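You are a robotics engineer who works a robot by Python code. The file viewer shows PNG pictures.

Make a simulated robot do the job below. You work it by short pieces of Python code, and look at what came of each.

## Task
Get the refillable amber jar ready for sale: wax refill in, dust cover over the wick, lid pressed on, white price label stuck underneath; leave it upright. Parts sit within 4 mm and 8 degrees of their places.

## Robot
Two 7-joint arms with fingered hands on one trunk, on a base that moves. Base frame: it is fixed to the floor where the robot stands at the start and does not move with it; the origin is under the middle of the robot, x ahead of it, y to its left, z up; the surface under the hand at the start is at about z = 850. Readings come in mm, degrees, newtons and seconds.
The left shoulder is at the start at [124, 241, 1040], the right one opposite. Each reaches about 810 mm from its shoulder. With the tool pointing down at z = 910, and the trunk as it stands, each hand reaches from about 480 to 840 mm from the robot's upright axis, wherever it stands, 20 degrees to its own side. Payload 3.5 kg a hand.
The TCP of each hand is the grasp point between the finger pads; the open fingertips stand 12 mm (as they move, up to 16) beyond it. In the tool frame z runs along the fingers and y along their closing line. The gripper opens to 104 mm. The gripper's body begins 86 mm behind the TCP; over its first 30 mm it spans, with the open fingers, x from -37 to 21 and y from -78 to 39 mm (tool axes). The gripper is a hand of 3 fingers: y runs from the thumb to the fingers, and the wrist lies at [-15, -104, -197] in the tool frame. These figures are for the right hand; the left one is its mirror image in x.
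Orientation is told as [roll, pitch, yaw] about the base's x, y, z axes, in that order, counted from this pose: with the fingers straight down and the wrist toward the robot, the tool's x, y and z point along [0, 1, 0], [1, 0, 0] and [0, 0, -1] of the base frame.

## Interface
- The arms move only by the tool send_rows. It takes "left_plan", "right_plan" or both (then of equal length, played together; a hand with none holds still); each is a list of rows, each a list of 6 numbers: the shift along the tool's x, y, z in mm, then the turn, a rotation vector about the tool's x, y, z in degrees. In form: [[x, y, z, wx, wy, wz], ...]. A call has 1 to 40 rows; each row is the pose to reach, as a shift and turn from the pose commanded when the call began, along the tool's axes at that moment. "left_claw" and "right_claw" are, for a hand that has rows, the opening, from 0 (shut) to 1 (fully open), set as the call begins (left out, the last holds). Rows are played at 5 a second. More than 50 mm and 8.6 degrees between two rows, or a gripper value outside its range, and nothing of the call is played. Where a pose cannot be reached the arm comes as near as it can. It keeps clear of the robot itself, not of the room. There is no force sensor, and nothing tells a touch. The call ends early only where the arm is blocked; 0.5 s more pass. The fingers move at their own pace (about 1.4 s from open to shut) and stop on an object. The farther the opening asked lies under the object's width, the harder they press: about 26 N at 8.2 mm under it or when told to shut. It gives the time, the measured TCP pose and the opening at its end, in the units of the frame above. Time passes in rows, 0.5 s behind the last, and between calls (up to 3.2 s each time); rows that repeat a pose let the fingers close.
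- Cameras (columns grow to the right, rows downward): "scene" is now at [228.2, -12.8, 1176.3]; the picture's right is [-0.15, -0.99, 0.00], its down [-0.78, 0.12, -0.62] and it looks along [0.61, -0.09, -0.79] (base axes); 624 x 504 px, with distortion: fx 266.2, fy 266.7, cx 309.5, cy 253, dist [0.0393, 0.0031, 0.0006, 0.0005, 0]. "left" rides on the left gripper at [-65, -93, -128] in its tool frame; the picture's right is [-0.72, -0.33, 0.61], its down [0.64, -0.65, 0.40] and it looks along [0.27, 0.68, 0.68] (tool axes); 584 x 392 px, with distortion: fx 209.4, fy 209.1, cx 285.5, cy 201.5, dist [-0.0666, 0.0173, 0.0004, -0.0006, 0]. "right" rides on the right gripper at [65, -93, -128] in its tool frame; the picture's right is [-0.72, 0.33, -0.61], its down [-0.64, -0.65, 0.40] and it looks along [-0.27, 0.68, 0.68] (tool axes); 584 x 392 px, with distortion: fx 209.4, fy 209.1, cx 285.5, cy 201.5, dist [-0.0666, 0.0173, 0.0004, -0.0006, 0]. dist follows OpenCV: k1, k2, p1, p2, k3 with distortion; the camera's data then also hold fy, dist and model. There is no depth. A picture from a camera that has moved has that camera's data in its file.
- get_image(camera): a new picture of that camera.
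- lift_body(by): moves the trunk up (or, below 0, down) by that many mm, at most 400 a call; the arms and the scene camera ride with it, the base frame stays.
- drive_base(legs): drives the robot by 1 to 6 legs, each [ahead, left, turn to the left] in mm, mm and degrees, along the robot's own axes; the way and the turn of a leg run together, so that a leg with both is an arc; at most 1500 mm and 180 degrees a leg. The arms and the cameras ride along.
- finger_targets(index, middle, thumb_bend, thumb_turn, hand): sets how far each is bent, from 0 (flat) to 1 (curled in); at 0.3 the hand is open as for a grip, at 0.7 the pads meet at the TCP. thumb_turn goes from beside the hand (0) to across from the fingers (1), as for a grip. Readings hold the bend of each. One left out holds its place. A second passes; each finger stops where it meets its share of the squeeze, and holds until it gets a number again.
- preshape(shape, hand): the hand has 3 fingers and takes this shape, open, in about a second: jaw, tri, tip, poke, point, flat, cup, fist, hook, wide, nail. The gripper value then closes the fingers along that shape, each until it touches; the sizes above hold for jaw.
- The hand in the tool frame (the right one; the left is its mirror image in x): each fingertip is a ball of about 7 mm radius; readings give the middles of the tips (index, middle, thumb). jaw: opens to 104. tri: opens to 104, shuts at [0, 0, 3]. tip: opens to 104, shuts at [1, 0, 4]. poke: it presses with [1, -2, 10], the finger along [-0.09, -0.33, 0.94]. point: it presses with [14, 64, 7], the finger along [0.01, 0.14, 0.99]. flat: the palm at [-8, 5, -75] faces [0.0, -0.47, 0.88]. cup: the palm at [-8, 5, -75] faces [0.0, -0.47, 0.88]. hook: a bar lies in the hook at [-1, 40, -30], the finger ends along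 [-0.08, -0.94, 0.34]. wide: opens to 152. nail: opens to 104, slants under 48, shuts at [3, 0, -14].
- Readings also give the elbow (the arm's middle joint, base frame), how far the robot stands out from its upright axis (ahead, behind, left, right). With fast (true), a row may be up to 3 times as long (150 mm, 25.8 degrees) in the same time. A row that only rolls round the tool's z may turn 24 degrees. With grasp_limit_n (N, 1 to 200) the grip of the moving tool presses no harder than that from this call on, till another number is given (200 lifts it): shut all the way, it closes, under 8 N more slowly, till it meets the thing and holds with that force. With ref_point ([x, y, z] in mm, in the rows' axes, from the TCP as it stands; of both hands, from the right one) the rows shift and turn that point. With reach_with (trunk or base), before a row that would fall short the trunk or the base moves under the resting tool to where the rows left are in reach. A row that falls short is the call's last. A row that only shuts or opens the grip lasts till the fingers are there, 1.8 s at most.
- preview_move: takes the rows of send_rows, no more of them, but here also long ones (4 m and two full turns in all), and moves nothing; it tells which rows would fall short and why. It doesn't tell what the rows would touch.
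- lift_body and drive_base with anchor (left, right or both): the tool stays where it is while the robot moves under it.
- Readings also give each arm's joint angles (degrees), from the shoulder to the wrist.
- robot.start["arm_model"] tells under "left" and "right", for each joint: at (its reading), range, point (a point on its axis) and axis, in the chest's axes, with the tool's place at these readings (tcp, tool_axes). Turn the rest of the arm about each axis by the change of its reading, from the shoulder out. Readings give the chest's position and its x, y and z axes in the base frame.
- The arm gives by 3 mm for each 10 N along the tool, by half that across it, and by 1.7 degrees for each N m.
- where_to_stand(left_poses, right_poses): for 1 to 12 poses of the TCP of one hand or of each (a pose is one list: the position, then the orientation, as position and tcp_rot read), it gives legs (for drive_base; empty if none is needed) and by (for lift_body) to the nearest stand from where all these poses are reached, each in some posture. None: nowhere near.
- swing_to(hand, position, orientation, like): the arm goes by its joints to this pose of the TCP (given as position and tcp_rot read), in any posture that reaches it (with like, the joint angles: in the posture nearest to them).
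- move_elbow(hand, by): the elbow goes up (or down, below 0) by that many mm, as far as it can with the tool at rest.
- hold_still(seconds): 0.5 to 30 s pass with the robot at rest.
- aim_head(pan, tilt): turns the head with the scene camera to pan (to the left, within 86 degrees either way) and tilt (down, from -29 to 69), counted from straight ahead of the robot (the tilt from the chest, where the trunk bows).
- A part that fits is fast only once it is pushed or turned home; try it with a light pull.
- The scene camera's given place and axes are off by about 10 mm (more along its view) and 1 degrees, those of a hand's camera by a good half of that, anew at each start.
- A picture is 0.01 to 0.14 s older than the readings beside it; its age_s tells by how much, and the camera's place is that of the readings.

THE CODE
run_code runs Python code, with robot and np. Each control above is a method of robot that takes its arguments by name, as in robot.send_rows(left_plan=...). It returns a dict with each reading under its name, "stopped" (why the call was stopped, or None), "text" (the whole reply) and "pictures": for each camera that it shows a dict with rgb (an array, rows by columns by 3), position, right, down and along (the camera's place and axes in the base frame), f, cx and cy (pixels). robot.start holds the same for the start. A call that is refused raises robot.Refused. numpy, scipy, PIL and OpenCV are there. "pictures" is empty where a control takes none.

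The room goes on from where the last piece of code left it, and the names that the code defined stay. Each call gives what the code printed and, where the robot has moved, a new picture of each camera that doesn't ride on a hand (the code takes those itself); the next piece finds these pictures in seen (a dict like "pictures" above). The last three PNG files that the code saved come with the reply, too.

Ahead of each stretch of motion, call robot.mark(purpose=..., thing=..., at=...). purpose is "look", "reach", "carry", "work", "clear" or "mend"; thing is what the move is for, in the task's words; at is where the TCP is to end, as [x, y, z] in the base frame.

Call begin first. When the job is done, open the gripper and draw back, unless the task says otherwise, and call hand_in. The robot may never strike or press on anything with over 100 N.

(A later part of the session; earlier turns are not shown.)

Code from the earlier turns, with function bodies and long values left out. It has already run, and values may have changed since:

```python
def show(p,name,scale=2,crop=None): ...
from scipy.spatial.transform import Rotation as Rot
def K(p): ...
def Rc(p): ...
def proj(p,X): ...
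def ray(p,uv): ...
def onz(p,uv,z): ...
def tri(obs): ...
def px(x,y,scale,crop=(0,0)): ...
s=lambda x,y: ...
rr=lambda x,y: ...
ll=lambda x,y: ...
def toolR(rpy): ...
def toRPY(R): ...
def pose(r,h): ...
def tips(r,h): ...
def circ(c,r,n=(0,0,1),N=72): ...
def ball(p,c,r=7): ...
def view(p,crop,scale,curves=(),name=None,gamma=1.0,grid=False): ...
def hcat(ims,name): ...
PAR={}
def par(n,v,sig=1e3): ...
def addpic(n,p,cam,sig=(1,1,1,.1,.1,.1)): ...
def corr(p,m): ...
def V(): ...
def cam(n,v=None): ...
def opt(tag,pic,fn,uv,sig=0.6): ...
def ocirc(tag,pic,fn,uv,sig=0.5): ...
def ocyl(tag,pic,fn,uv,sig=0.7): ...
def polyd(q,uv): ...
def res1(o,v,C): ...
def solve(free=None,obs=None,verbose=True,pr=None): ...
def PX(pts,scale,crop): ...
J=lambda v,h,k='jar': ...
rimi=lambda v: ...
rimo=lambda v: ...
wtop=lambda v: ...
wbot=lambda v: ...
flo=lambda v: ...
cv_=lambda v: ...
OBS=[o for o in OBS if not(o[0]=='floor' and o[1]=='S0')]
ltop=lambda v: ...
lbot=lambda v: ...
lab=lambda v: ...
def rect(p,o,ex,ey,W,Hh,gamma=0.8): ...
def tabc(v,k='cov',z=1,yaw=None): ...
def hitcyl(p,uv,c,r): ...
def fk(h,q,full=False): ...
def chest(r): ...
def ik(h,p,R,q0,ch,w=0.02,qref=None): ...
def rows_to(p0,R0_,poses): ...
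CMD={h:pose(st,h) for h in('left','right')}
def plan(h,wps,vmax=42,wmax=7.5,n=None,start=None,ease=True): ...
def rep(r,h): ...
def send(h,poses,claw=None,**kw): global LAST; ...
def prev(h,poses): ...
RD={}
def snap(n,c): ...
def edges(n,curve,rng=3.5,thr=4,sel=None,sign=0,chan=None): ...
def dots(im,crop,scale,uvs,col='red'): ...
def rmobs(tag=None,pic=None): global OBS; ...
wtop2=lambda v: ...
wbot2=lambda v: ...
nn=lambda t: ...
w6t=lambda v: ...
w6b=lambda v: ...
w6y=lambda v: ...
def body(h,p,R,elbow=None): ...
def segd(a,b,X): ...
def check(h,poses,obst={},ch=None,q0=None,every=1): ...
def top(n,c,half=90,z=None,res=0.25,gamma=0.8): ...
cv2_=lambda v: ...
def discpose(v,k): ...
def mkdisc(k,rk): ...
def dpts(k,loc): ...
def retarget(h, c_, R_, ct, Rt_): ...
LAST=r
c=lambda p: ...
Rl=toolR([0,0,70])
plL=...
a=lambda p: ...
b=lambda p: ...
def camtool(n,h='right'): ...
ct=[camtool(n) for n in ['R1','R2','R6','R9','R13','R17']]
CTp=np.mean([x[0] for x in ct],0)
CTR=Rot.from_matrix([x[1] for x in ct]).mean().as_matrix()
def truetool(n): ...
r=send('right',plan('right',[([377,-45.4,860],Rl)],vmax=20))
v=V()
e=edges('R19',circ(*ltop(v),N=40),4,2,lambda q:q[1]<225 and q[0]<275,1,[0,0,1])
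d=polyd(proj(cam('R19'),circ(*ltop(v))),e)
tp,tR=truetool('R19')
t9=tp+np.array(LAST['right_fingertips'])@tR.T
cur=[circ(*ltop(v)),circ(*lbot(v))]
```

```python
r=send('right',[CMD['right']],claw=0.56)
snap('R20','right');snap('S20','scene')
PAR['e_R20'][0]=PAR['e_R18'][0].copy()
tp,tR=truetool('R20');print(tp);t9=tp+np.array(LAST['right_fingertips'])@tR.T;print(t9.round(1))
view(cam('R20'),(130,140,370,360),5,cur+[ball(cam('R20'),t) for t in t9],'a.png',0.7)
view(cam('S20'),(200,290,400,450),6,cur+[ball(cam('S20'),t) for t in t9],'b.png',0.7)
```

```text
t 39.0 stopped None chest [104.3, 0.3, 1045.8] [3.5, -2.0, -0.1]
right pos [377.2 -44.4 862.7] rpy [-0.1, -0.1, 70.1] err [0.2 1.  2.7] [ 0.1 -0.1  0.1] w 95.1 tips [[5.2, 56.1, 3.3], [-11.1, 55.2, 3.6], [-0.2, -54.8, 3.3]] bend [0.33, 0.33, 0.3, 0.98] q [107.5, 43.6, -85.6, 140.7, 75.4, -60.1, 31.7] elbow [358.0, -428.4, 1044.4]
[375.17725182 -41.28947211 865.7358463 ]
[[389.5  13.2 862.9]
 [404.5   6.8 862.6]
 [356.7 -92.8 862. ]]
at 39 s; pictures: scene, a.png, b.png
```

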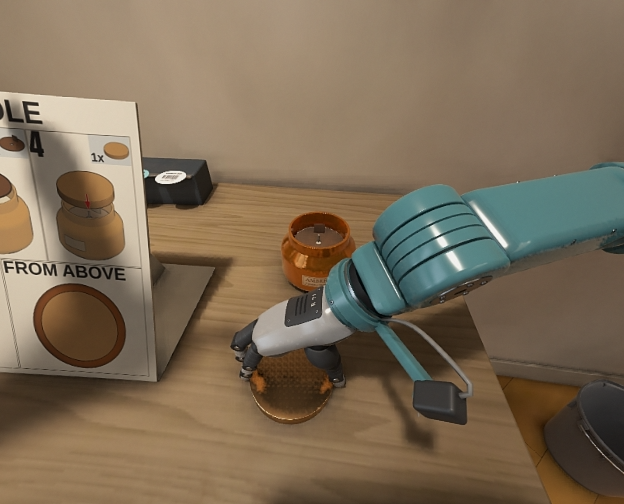

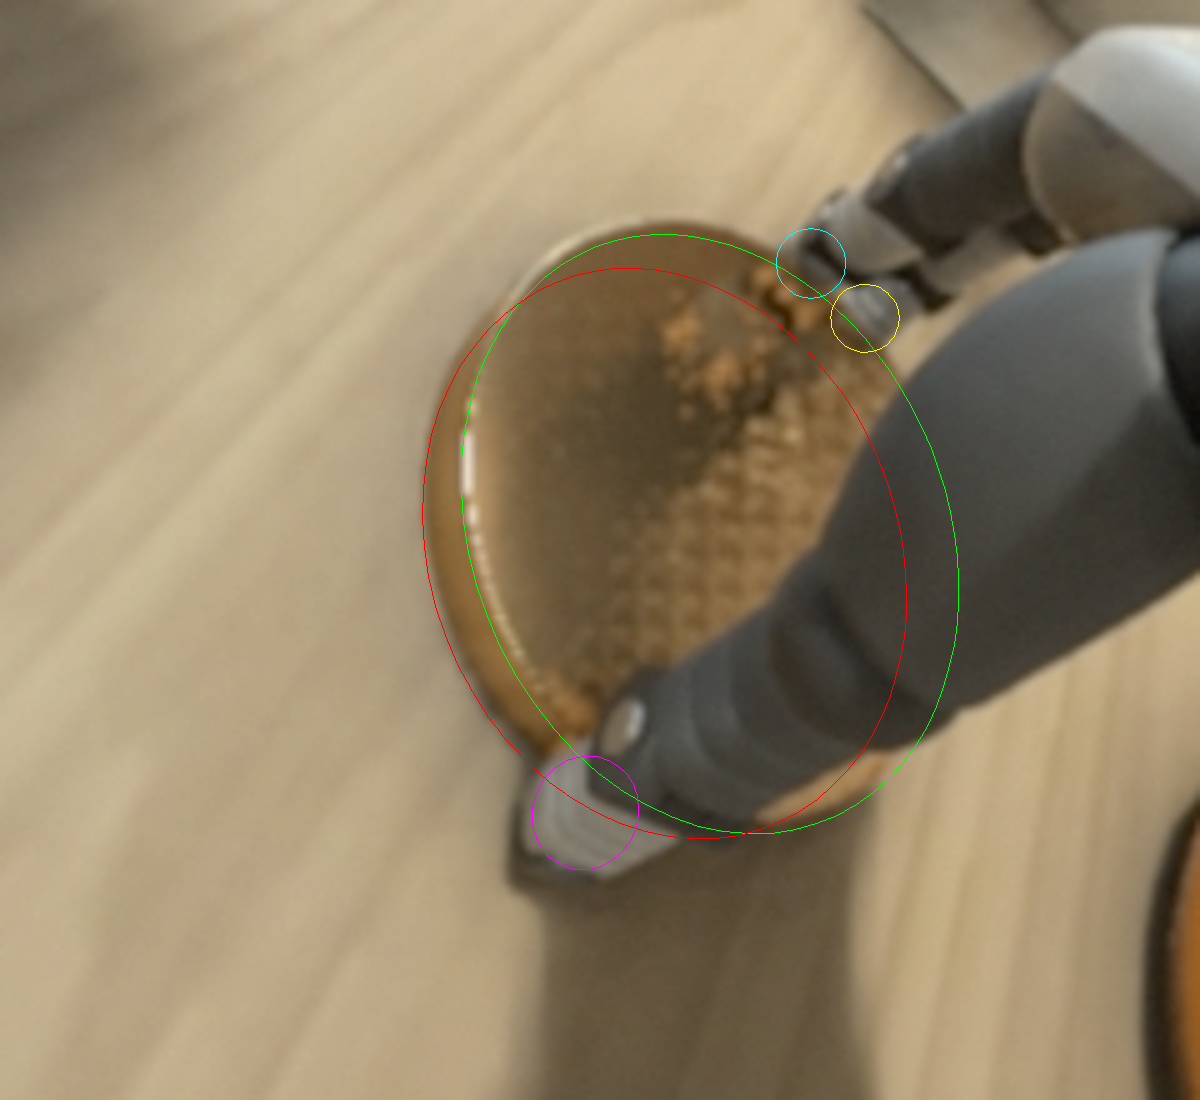

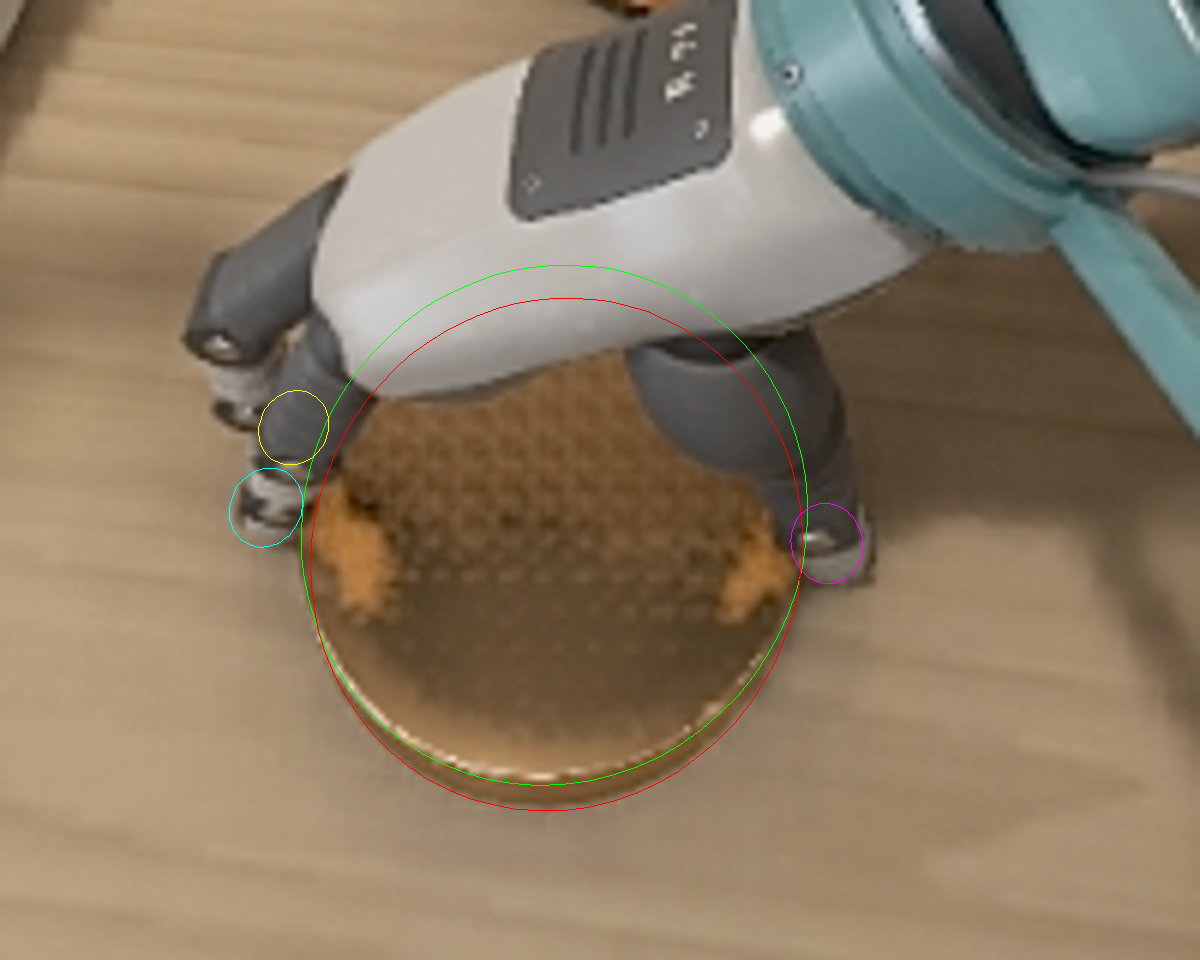

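```python
robot.mark(purpose="carry",thing="lid",at=[545,-122,942])
pl=plan('right',[([379,-46,900],Rl),([420,-65,965],Rl),([500,-102,978],Rl),([545.2,-122,962],Rl)],vmax=34)
print(np.array([p for p,_ in pl]).round(0))
r=send('right',pl)
snap('R21','right');snap('S21','scene');snap('L21','left')
PAR['e_R21'][2]=np.array([3,3,3,.3,.3,.3]);PAR['e_R21'][0]=PAR['e_R18'][0]*.7
par('l21',[546.3,-120.6,950,0,0,0]);PAR['l21'][2]=np.array([50,50,10,4,4,.01])
def lidc(k,top,dr=0):
    def f(v):
        c,R=discpose(v,k);return c+R[:,2]*(v['lH']-.7 if top else .3),v['lR']+dr,R[:,2]
    return f
v=V();cur=[circ(*lidc('l21',1)(v)),circ(*lidc('l21',0)(v)),circ(*rimo(v)),circ(J(v,73),47.2),circ(J(v,57),60),circ(J(v,12),60)]
view(cam('R21'),(130,150,370,380),5.5,cur,'a.png',0.7)
view(cam('S21'),(265,170,375,305),9,cur,'b.png',0.7)
view(cam('L21'),(454,60,584,200),9,cur,'c.png',0.7)
```

```text
[[ 377.  -45.  875.]
 [ 379.  -46.  901.]
 [ 390.  -51.  932.]
 [ 409.  -60.  958.]
 [ 431.  -70.  969.]
 [ 460.  -84.  975.]
 [ 490.  -98.  978.]
 [ 518. -110.  975.]
 [ 537. -118.  966.]
 [ 545. -122.  962.]]
t 41.4 stopped None chest [106.2, 0.8, 1043.3] [3.5, -2.0, -0.1]
right pos [ 545.  -122.3  962.6] rpy [0.1, 0.1, 70.1] err [-0.2 -0.3  0.6] [-0.1  0.1  0.1] w 95.0 tips [[6.3, 55.2, 4.4], [-11.7, 54.2, 4.2], [-0.2, -54.8, 3.3]] bend [0.33, 0.34, 0.3, 0.98] q [113.0, 44.4, -75.0, 100.1, 105.9, -71.9, -12.6] elbow [357.5, -434.4, 1067.6]
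at 41 s; pictures: scene, a.png, b.png, c.png
```

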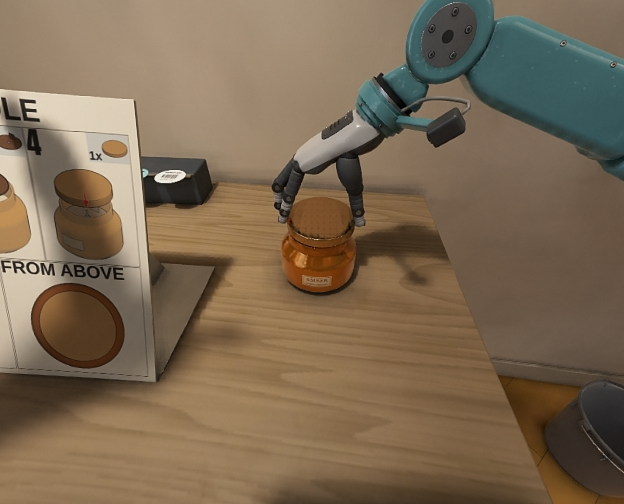

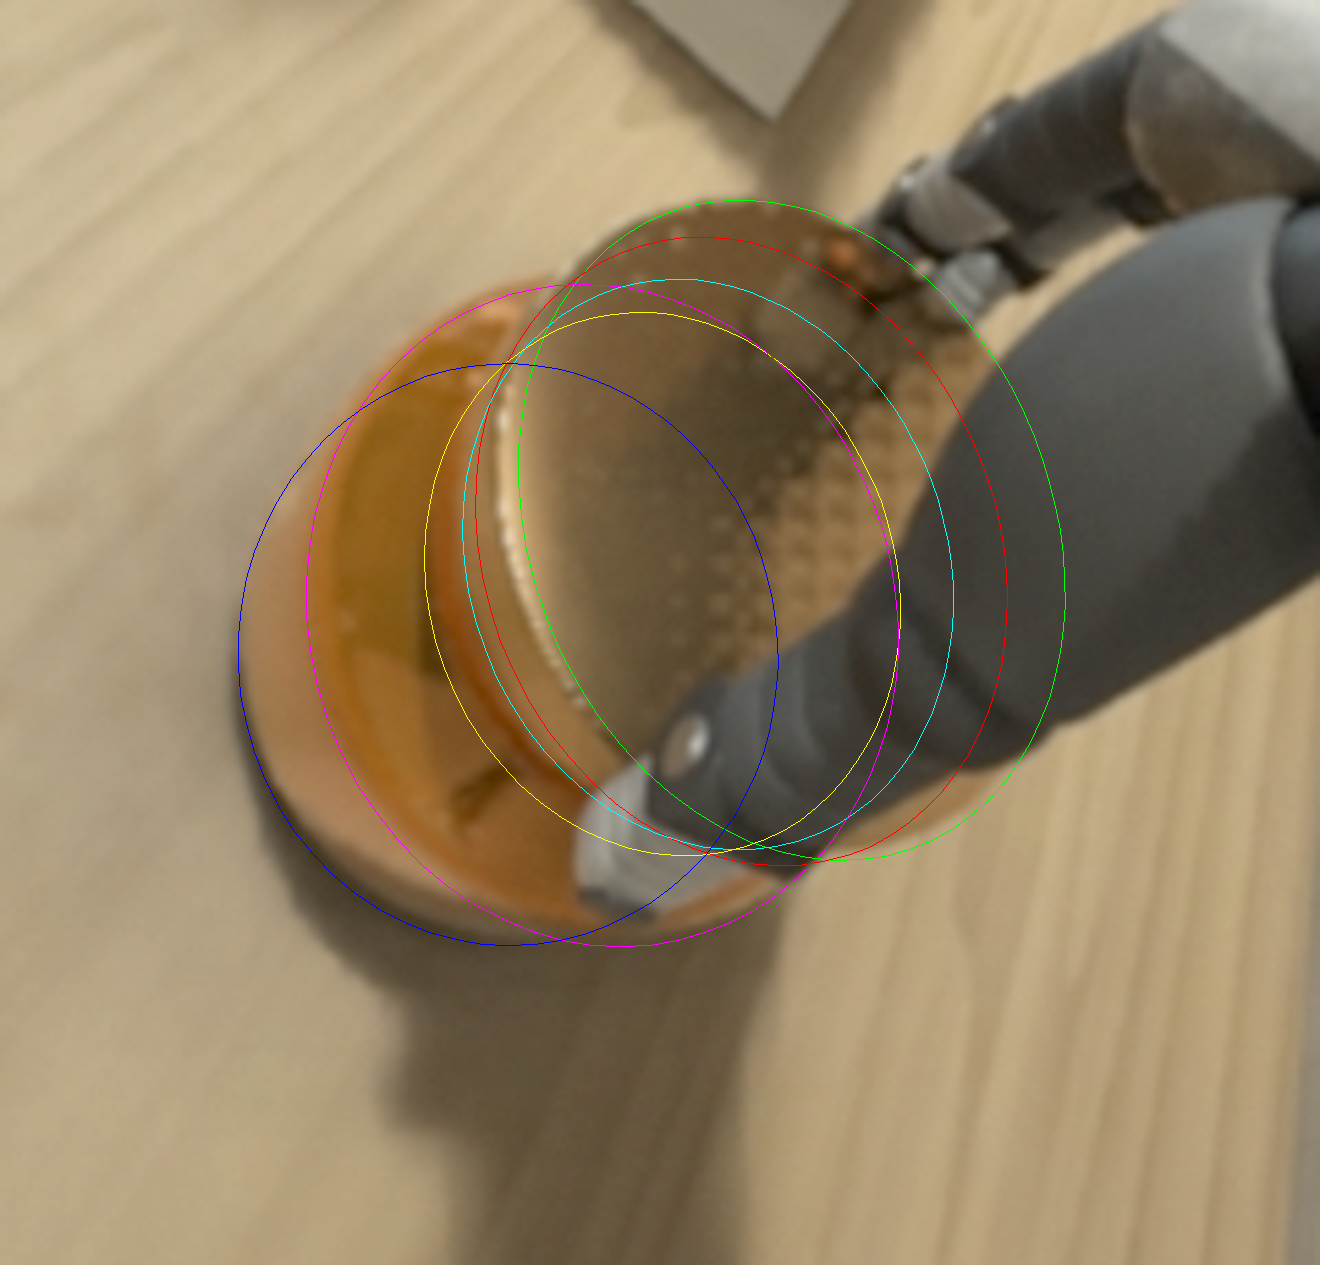

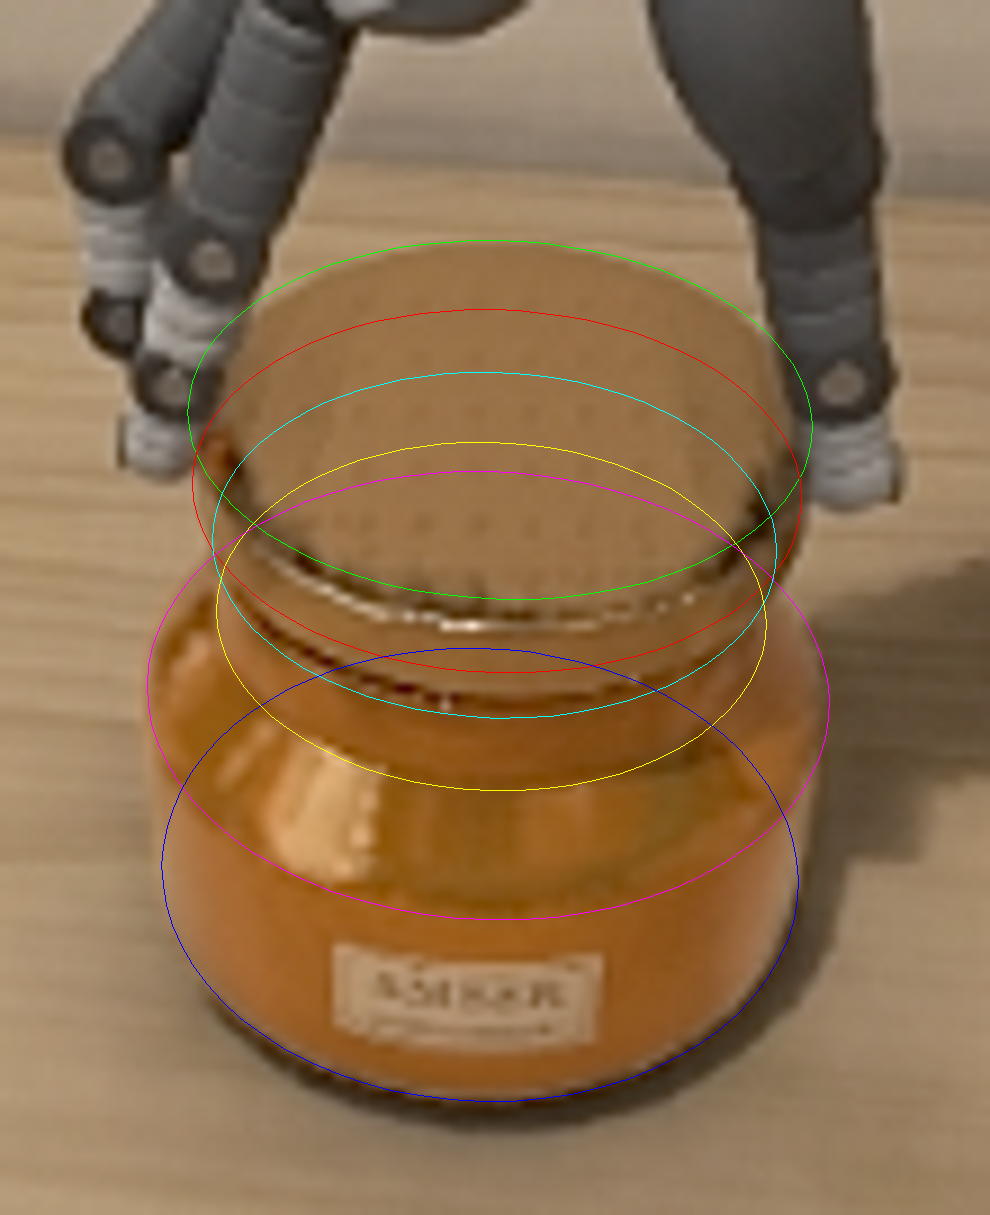

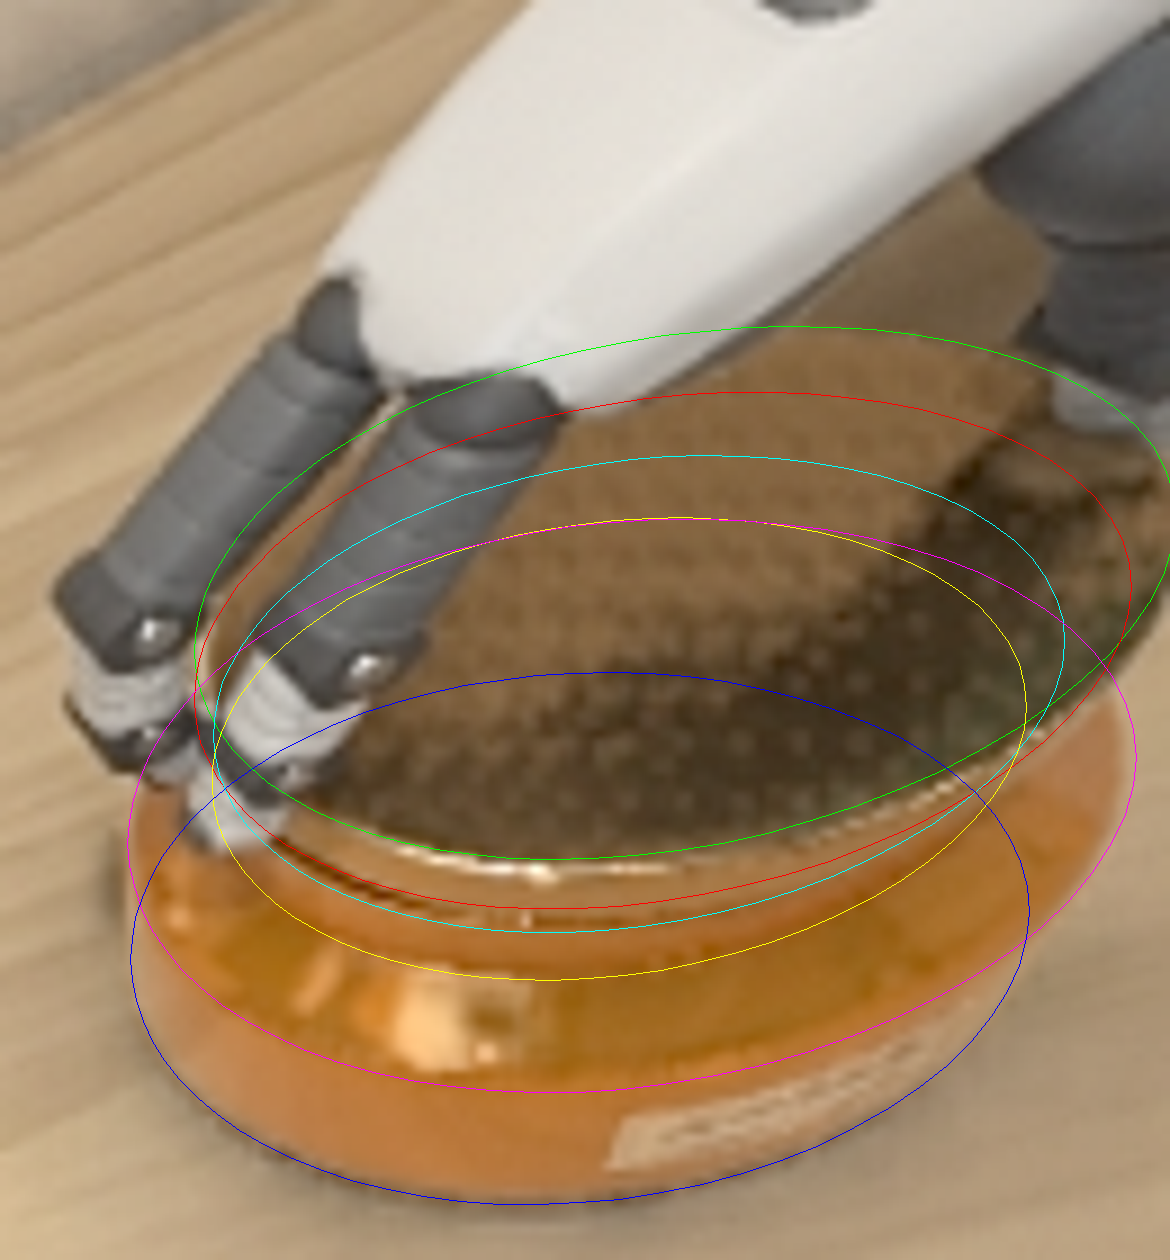

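```python
par('zb',12,5);par('jY',-17.3,3);par('lbl',[21.5,43.5,23],3)
low=lambda v,k='jar':(J(v,v['zb'],k),v['jRb']-0.4)
def lblc(v,k='jar',y='jY'):
    a0=v[y]+180;h,z1,z0=v['lbl'];return np.array([J(v,z,k)+(v['jRb']+.2)*np.array([np.cos(np.radians(a0+s_*h)),np.sin(np.radians(a0+s_*h)),0]) for s_,z in((-1,z1),(1,z1),(1,z0),(-1,z0))])
o0=len(OBS)
a=lambda p:PX(p,5.5,(130,150));b=lambda p:PX(p,9,(265,170));c=lambda p:PX(p,9,(454,60))
opt('lbl','S0',lblc,PX([(312,927),(615,962),(597,1060),(310,1030)],10,(295,125)),.4)
opt('lbl','S2',lblc,PX([(544,1016),(752,1023),(744,1090),(546,1085)],7,(225,130)),.4)
opt('lbl','S9',lblc,PX([(712,1023),(916,1035),(908,1101),(714,1092)],7,(200,130)),.4)
opt('lbl','S21',lblc,b([(333,942),(603,953),(593,1041),(335,1032)]),.4)
opt('lbl','L13',lambda v:lblc(v)[[0,3]],c([(624,1117),(606,1171)]),.4)
opt('lbl','L21',lambda v:lblc(v)[[0,3]],c([(624,1117),(606,1171)]),.4)
ocirc('low','S0',low,PX([(170,980),(290,1072),(420,1115),(510,1122),(650,1090),(780,980)],10,(295,125)))
ocirc('low','S21',low,b([(200,980),(280,1048),(400,1095),(490,1103),(620,1083),(720,1025)]))
ocirc('low','S9',low,PX([(620,1035),(700,1105),(810,1141),(920,1130),(1010,1070)],7,(200,130)))
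ocirc('low','L13',low,c([(170,1060),(280,1145),(420,1190),(540,1198),(700,1175),(850,1110)]))
ocirc('low','L21',low,c([(170,1060),(280,1145),(420,1190),(540,1198),(700,1175),(850,1110)]))
ocirc('low','R21',low,a([(240,630),(247,710),(280,792),(340,860),(420,905),(520,927)]),.7)
ocyl('body','R21',lambda v:(J(v,30),v['jRb']),a([(285,490),(330,430),(620,938),(690,931)]),.8)
opt('cardfoot','R21',lambda v:v['cardfoot'],a([(773,122)]),.7)
ocyl('body','S21',lambda v:(J(v,30),v['jRb']),b([(147,730),(156,850),(826,730),(808,850)]))
ocyl('body','L21',lambda v:(J(v,30),v['jRb']),c([(127,900),(130,960),(1090,870),(1030,960)]))
ocirc('l21','R21',lidc('l21',1),a([(570,275),(640,217),(730,197),(830,212),(503,430),(505,530),(535,625),(580,700),(930,835),(980,800)]),.6)
ocirc('l21','R21',lidc('l21',0),a([(466,460),(462,540),(480,640),(525,725),(575,775)]),.7)
ocirc('l21','S21',lidc('l21',1),b([(270,300),(370,256),(490,240),(620,256),(740,310),(280,568),(360,608),(465,626),(590,622),(690,597)]),.5)
ocirc('l21','S21',lidc('l21',0),b([(240,603),(300,645),(400,682),(520,697),(620,687),(720,652),(790,590)]),.5)
ocirc('l21','L21',lidc('l21',1),c([(700,335),(830,327),(960,345),(400,852),(470,868),(545,875),(660,868),(800,842),(950,790),(1040,735)]),.6)
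ocirc('l21','L21',lidc('l21',0),c([(290,843),(340,880),(420,908),(540,920),(660,910),(800,878)]),.6)
solve(free=['l21','e_R21','e_S21','e_L21','zb','jY','lbl'],obs=OBS[o0:])
v=V();c_,R_=discpose(v,'l21');print('off',c_-J(v,v['jH']),R_[:,2]);print(truetool('R21')[0],pose(LAST,'right')[0])
cur=[circ(*lidc('l21',1)(v)),circ(*lidc('l21',0)(v)),circ(*rimo(v)),circ(*low(v))]
hcat([view(cam('R21'),(165,180,330,330),4,cur,None,0.7),view(cam('S21'),(275,190,365,300),5.5,cur,None,0.7),view(cam('L21'),(464,90,584,200),5,cur,None,0.7)],'a.png')
```

```text
e_R21 [-1.59 -1.19  0.57 -0.01  0.23 -0.08] +- [0.9 1.1 0.8 0.2 0.2 0.3]
e_S21 [ 0.52  0.33  1.37 -0.03  0.03 -0.03] +- [0.6 0.6 1.1 0.1 0.1 0.1]
e_L21 [-0.34  0.34 -0.55 -0.02  0.    0.07] +- [0.8 0.7 0.8 0.1 0.1 0.1]
l21 [ 545.4  -121.8   947.22   -0.98   -2.83   -0.  ] +- [0.5 0.4 0.6 0.4 0.4 0. ]
zb [11.81] +- [0.4]
jY [-17.31] +- [0.2]
lbl [21.04 44.94 23.33] +- [0.1 0.3 0.4]
big res: [('low', 'S0', 0.96), ('low', 'S9', 1.03), ('low', 'L13', 0.69), ('low', 'R21', 0.96), ('body', 'R21', 1.12), ('l21', 'R21', 0.97)]
off [-0.90537758 -1.1666985   7.44751204] [-0.04940365  0.01709933  0.99863251]
[ 543.31750677 -120.67083747  961.32531148] [ 545.  -122.3  962.6]
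at 41 s; pictures: a.png
```

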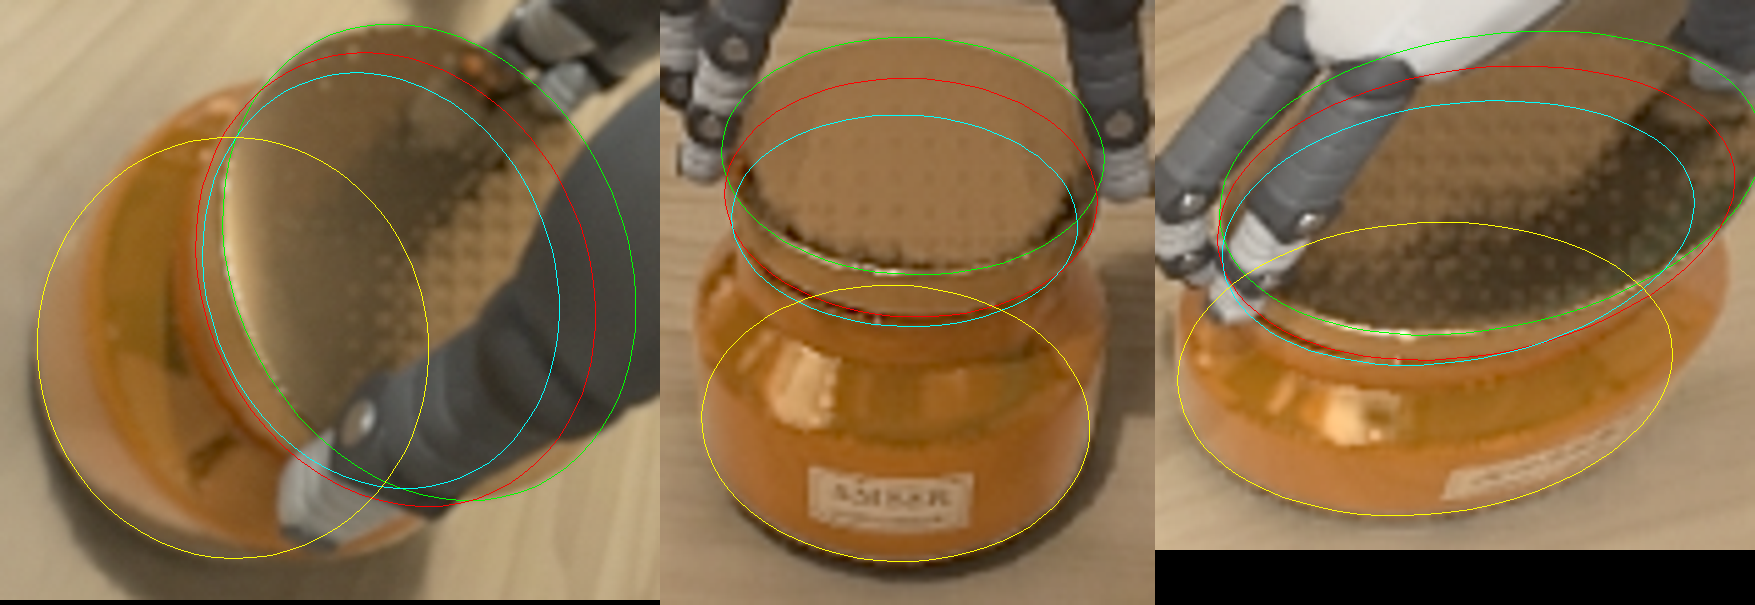

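```python
zr=v['zt']+v['jH']
w1=retarget('right',c_,R_,[546.3,-120.6,zr+4],np.eye(3));print(w1[0],toRPY(w1[1]))
pl=plan('right',[w1],n=2)+[(w1[0]-[0,0,d_],w1[1]) for d_ in(3,6,9,12,15)]
r=send('right',pl)
def look3(k,zl):
    snap('R'+k,'right');snap('S'+k,'scene');snap('L'+k,'left')
    PAR['e_R'+k][2]=np.array([3,3,3,.3,.3,.3]);PAR['e_R'+k][0]=PAR['e_R21'][0].copy()
    par('l'+k,[546.3,-120.6,zl,0,0,0]);PAR['l'+k][2]=np.array([50,50,10,4,4,.01])
    v=V();cur=[circ(*lidc('l'+k,1)(v)),circ(*lidc('l'+k,0)(v)),circ(*low(v)),lblc(v)]
    view(cam('R'+k),(150,160,350,350),6,cur,'a.png',0.7)
    view(cam('S'+k),(265,185,375,305),9,cur,'b.png',0.7)
    view(cam('L'+k),(454,80,584,200),9,cur,'c.png',0.7)
look3('22',zr-11)
```

```text
[ 546.82666117 -121.05219463  958.53893928] [2.99636391e+00 4.74939458e-02 7.00254631e+01]
t 43.3 stopped None chest [104.4, 0.4, 1043.9] [3.5, -2.0, -0.1]
right pos [ 547.1 -120.8  943.8] rpy [3.2, -0.2, 70.1] err [0.3 0.3 0.3] [0.3 0.1 0.1] w 95.0 tips [[6.3, 55.2, 4.4], [-11.7, 54.2, 4.2], [-0.2, -54.8, 3.3]] bend [0.33, 0.34, 0.3, 0.98] q [110.7, 44.2, -76.2, 98.2, 107.4, -70.5, -14.4] elbow [358.8, -432.0, 1060.5]
at 43 s; pictures: scene, a.png, b.png, c.png
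```

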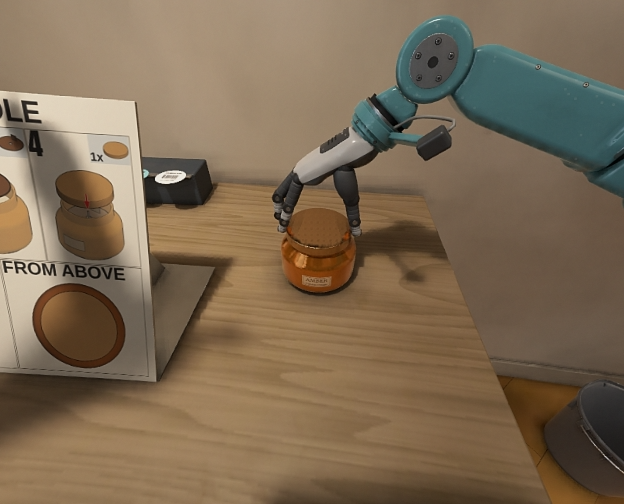

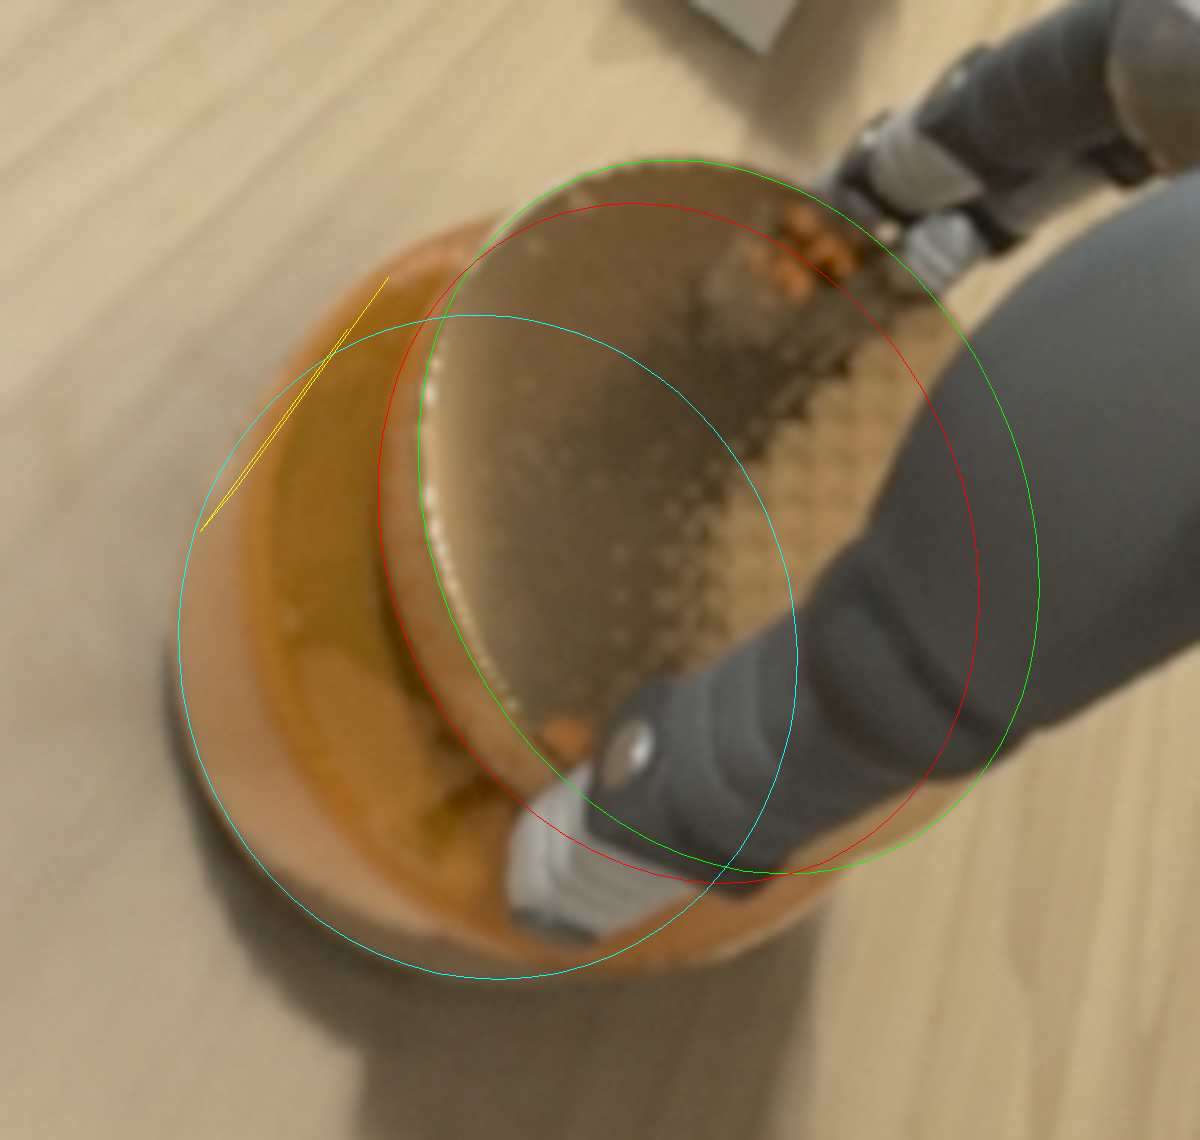

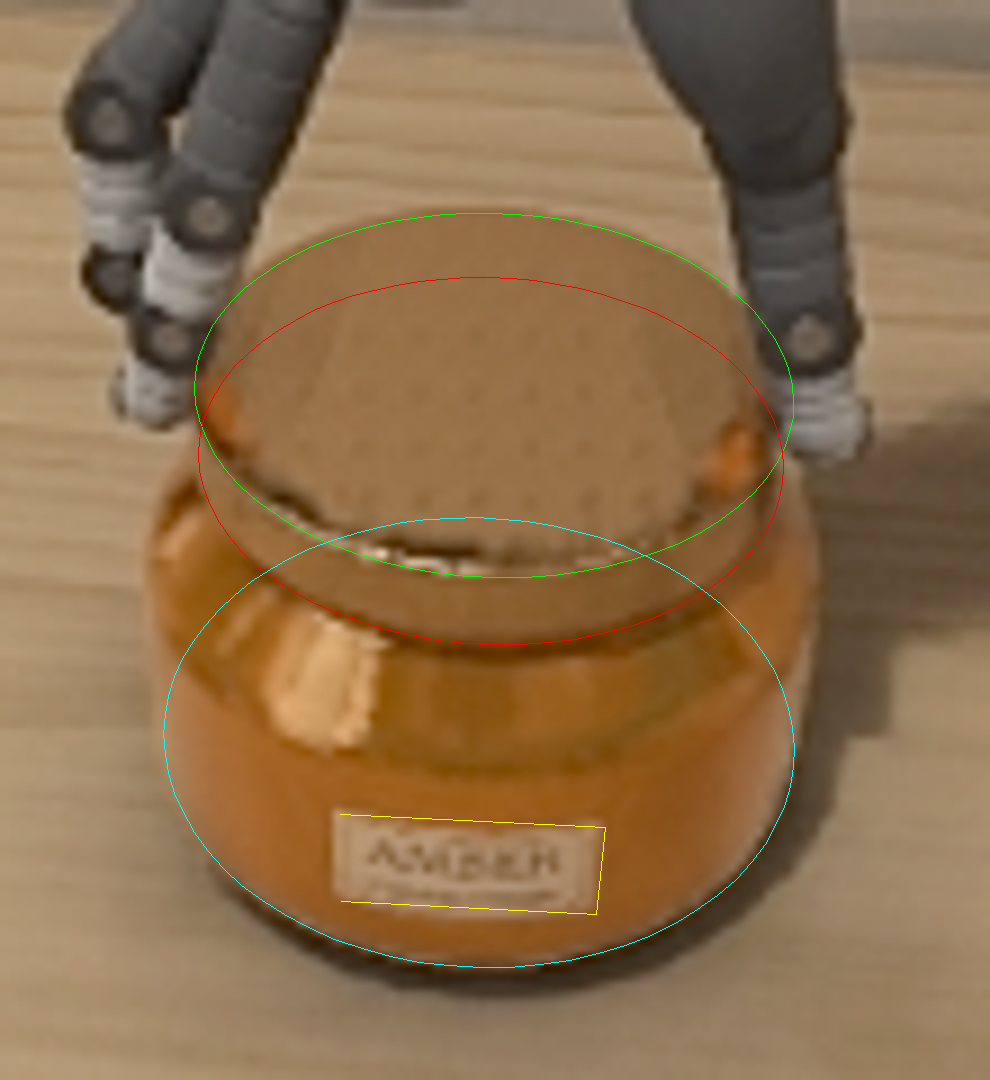

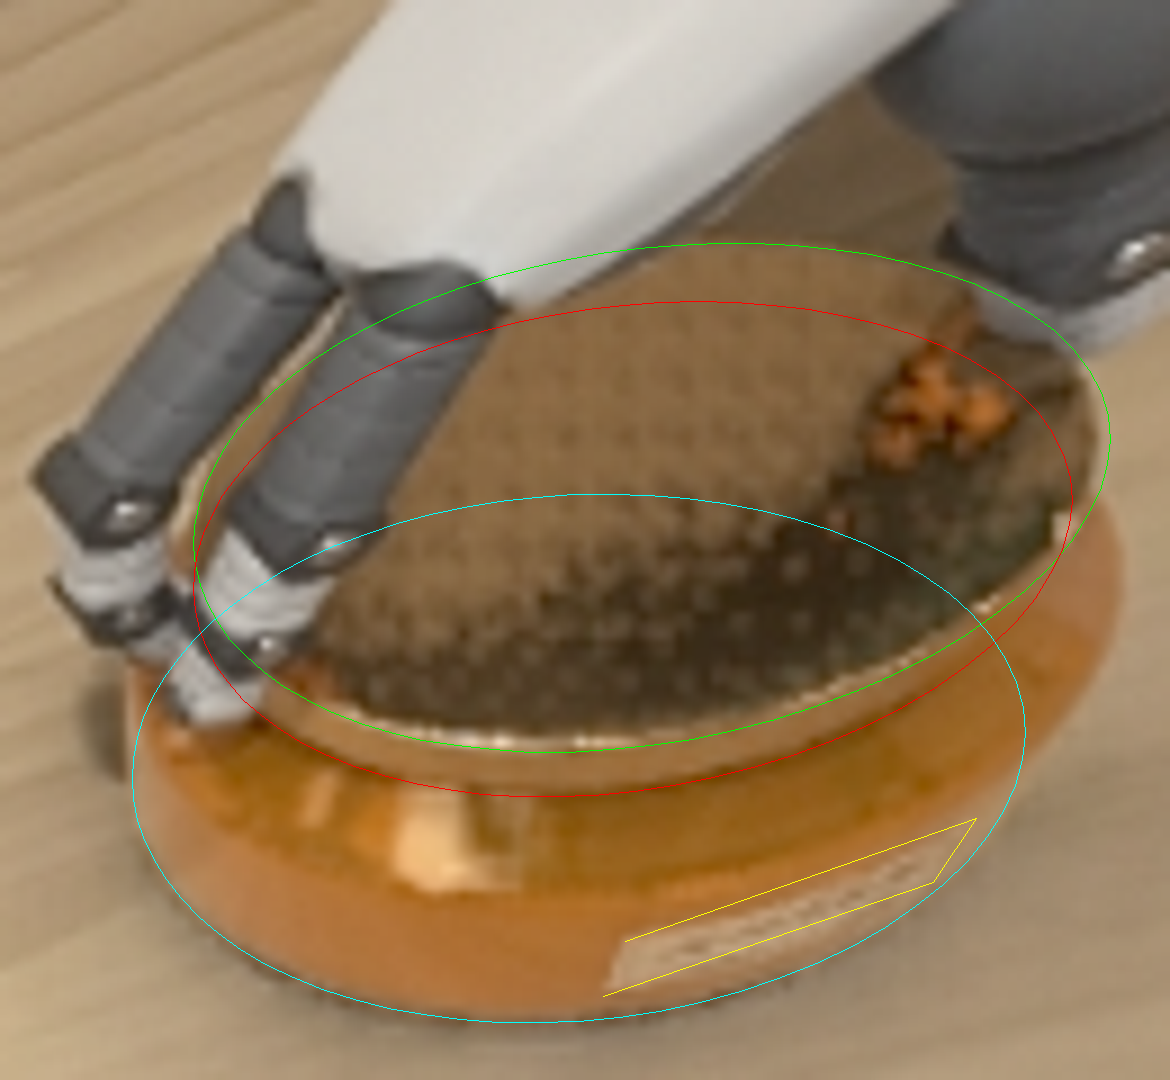

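```python
robot.mark(purpose="work",thing="lid",at=[547,-121,940])
pL,RL=CMD['right']
r=send('right',[(pL-[0,0,d_],RL) for d_ in(2.5,5,7.5,10,10)])
look3('23',zr-13.5)
```

```text
t 44.3 stopped None chest [103.7, -0.4, 1045.2] [3.5, -2.0, -0.1]
right pos [ 546.5 -119.5  942.3] rpy [2.9, -0.3, 70.0] err [-0.3  1.6  8.8] [ 0.3 -0.2 -0. ] w 94.5 tips [[6.3, 55.2, 4.4], [-11.7, 54.2, 4.2], [-1.0, -56.3, 3.3]] bend [0.33, 0.34, 0.3, 0.98] q [110.2, 44.3, -76.2, 98.4, 106.9, -70.0, -14.5] elbow [359.4, -432.2, 1059.4]
at 44 s; pictures: scene, a.png, b.png, c.png
```

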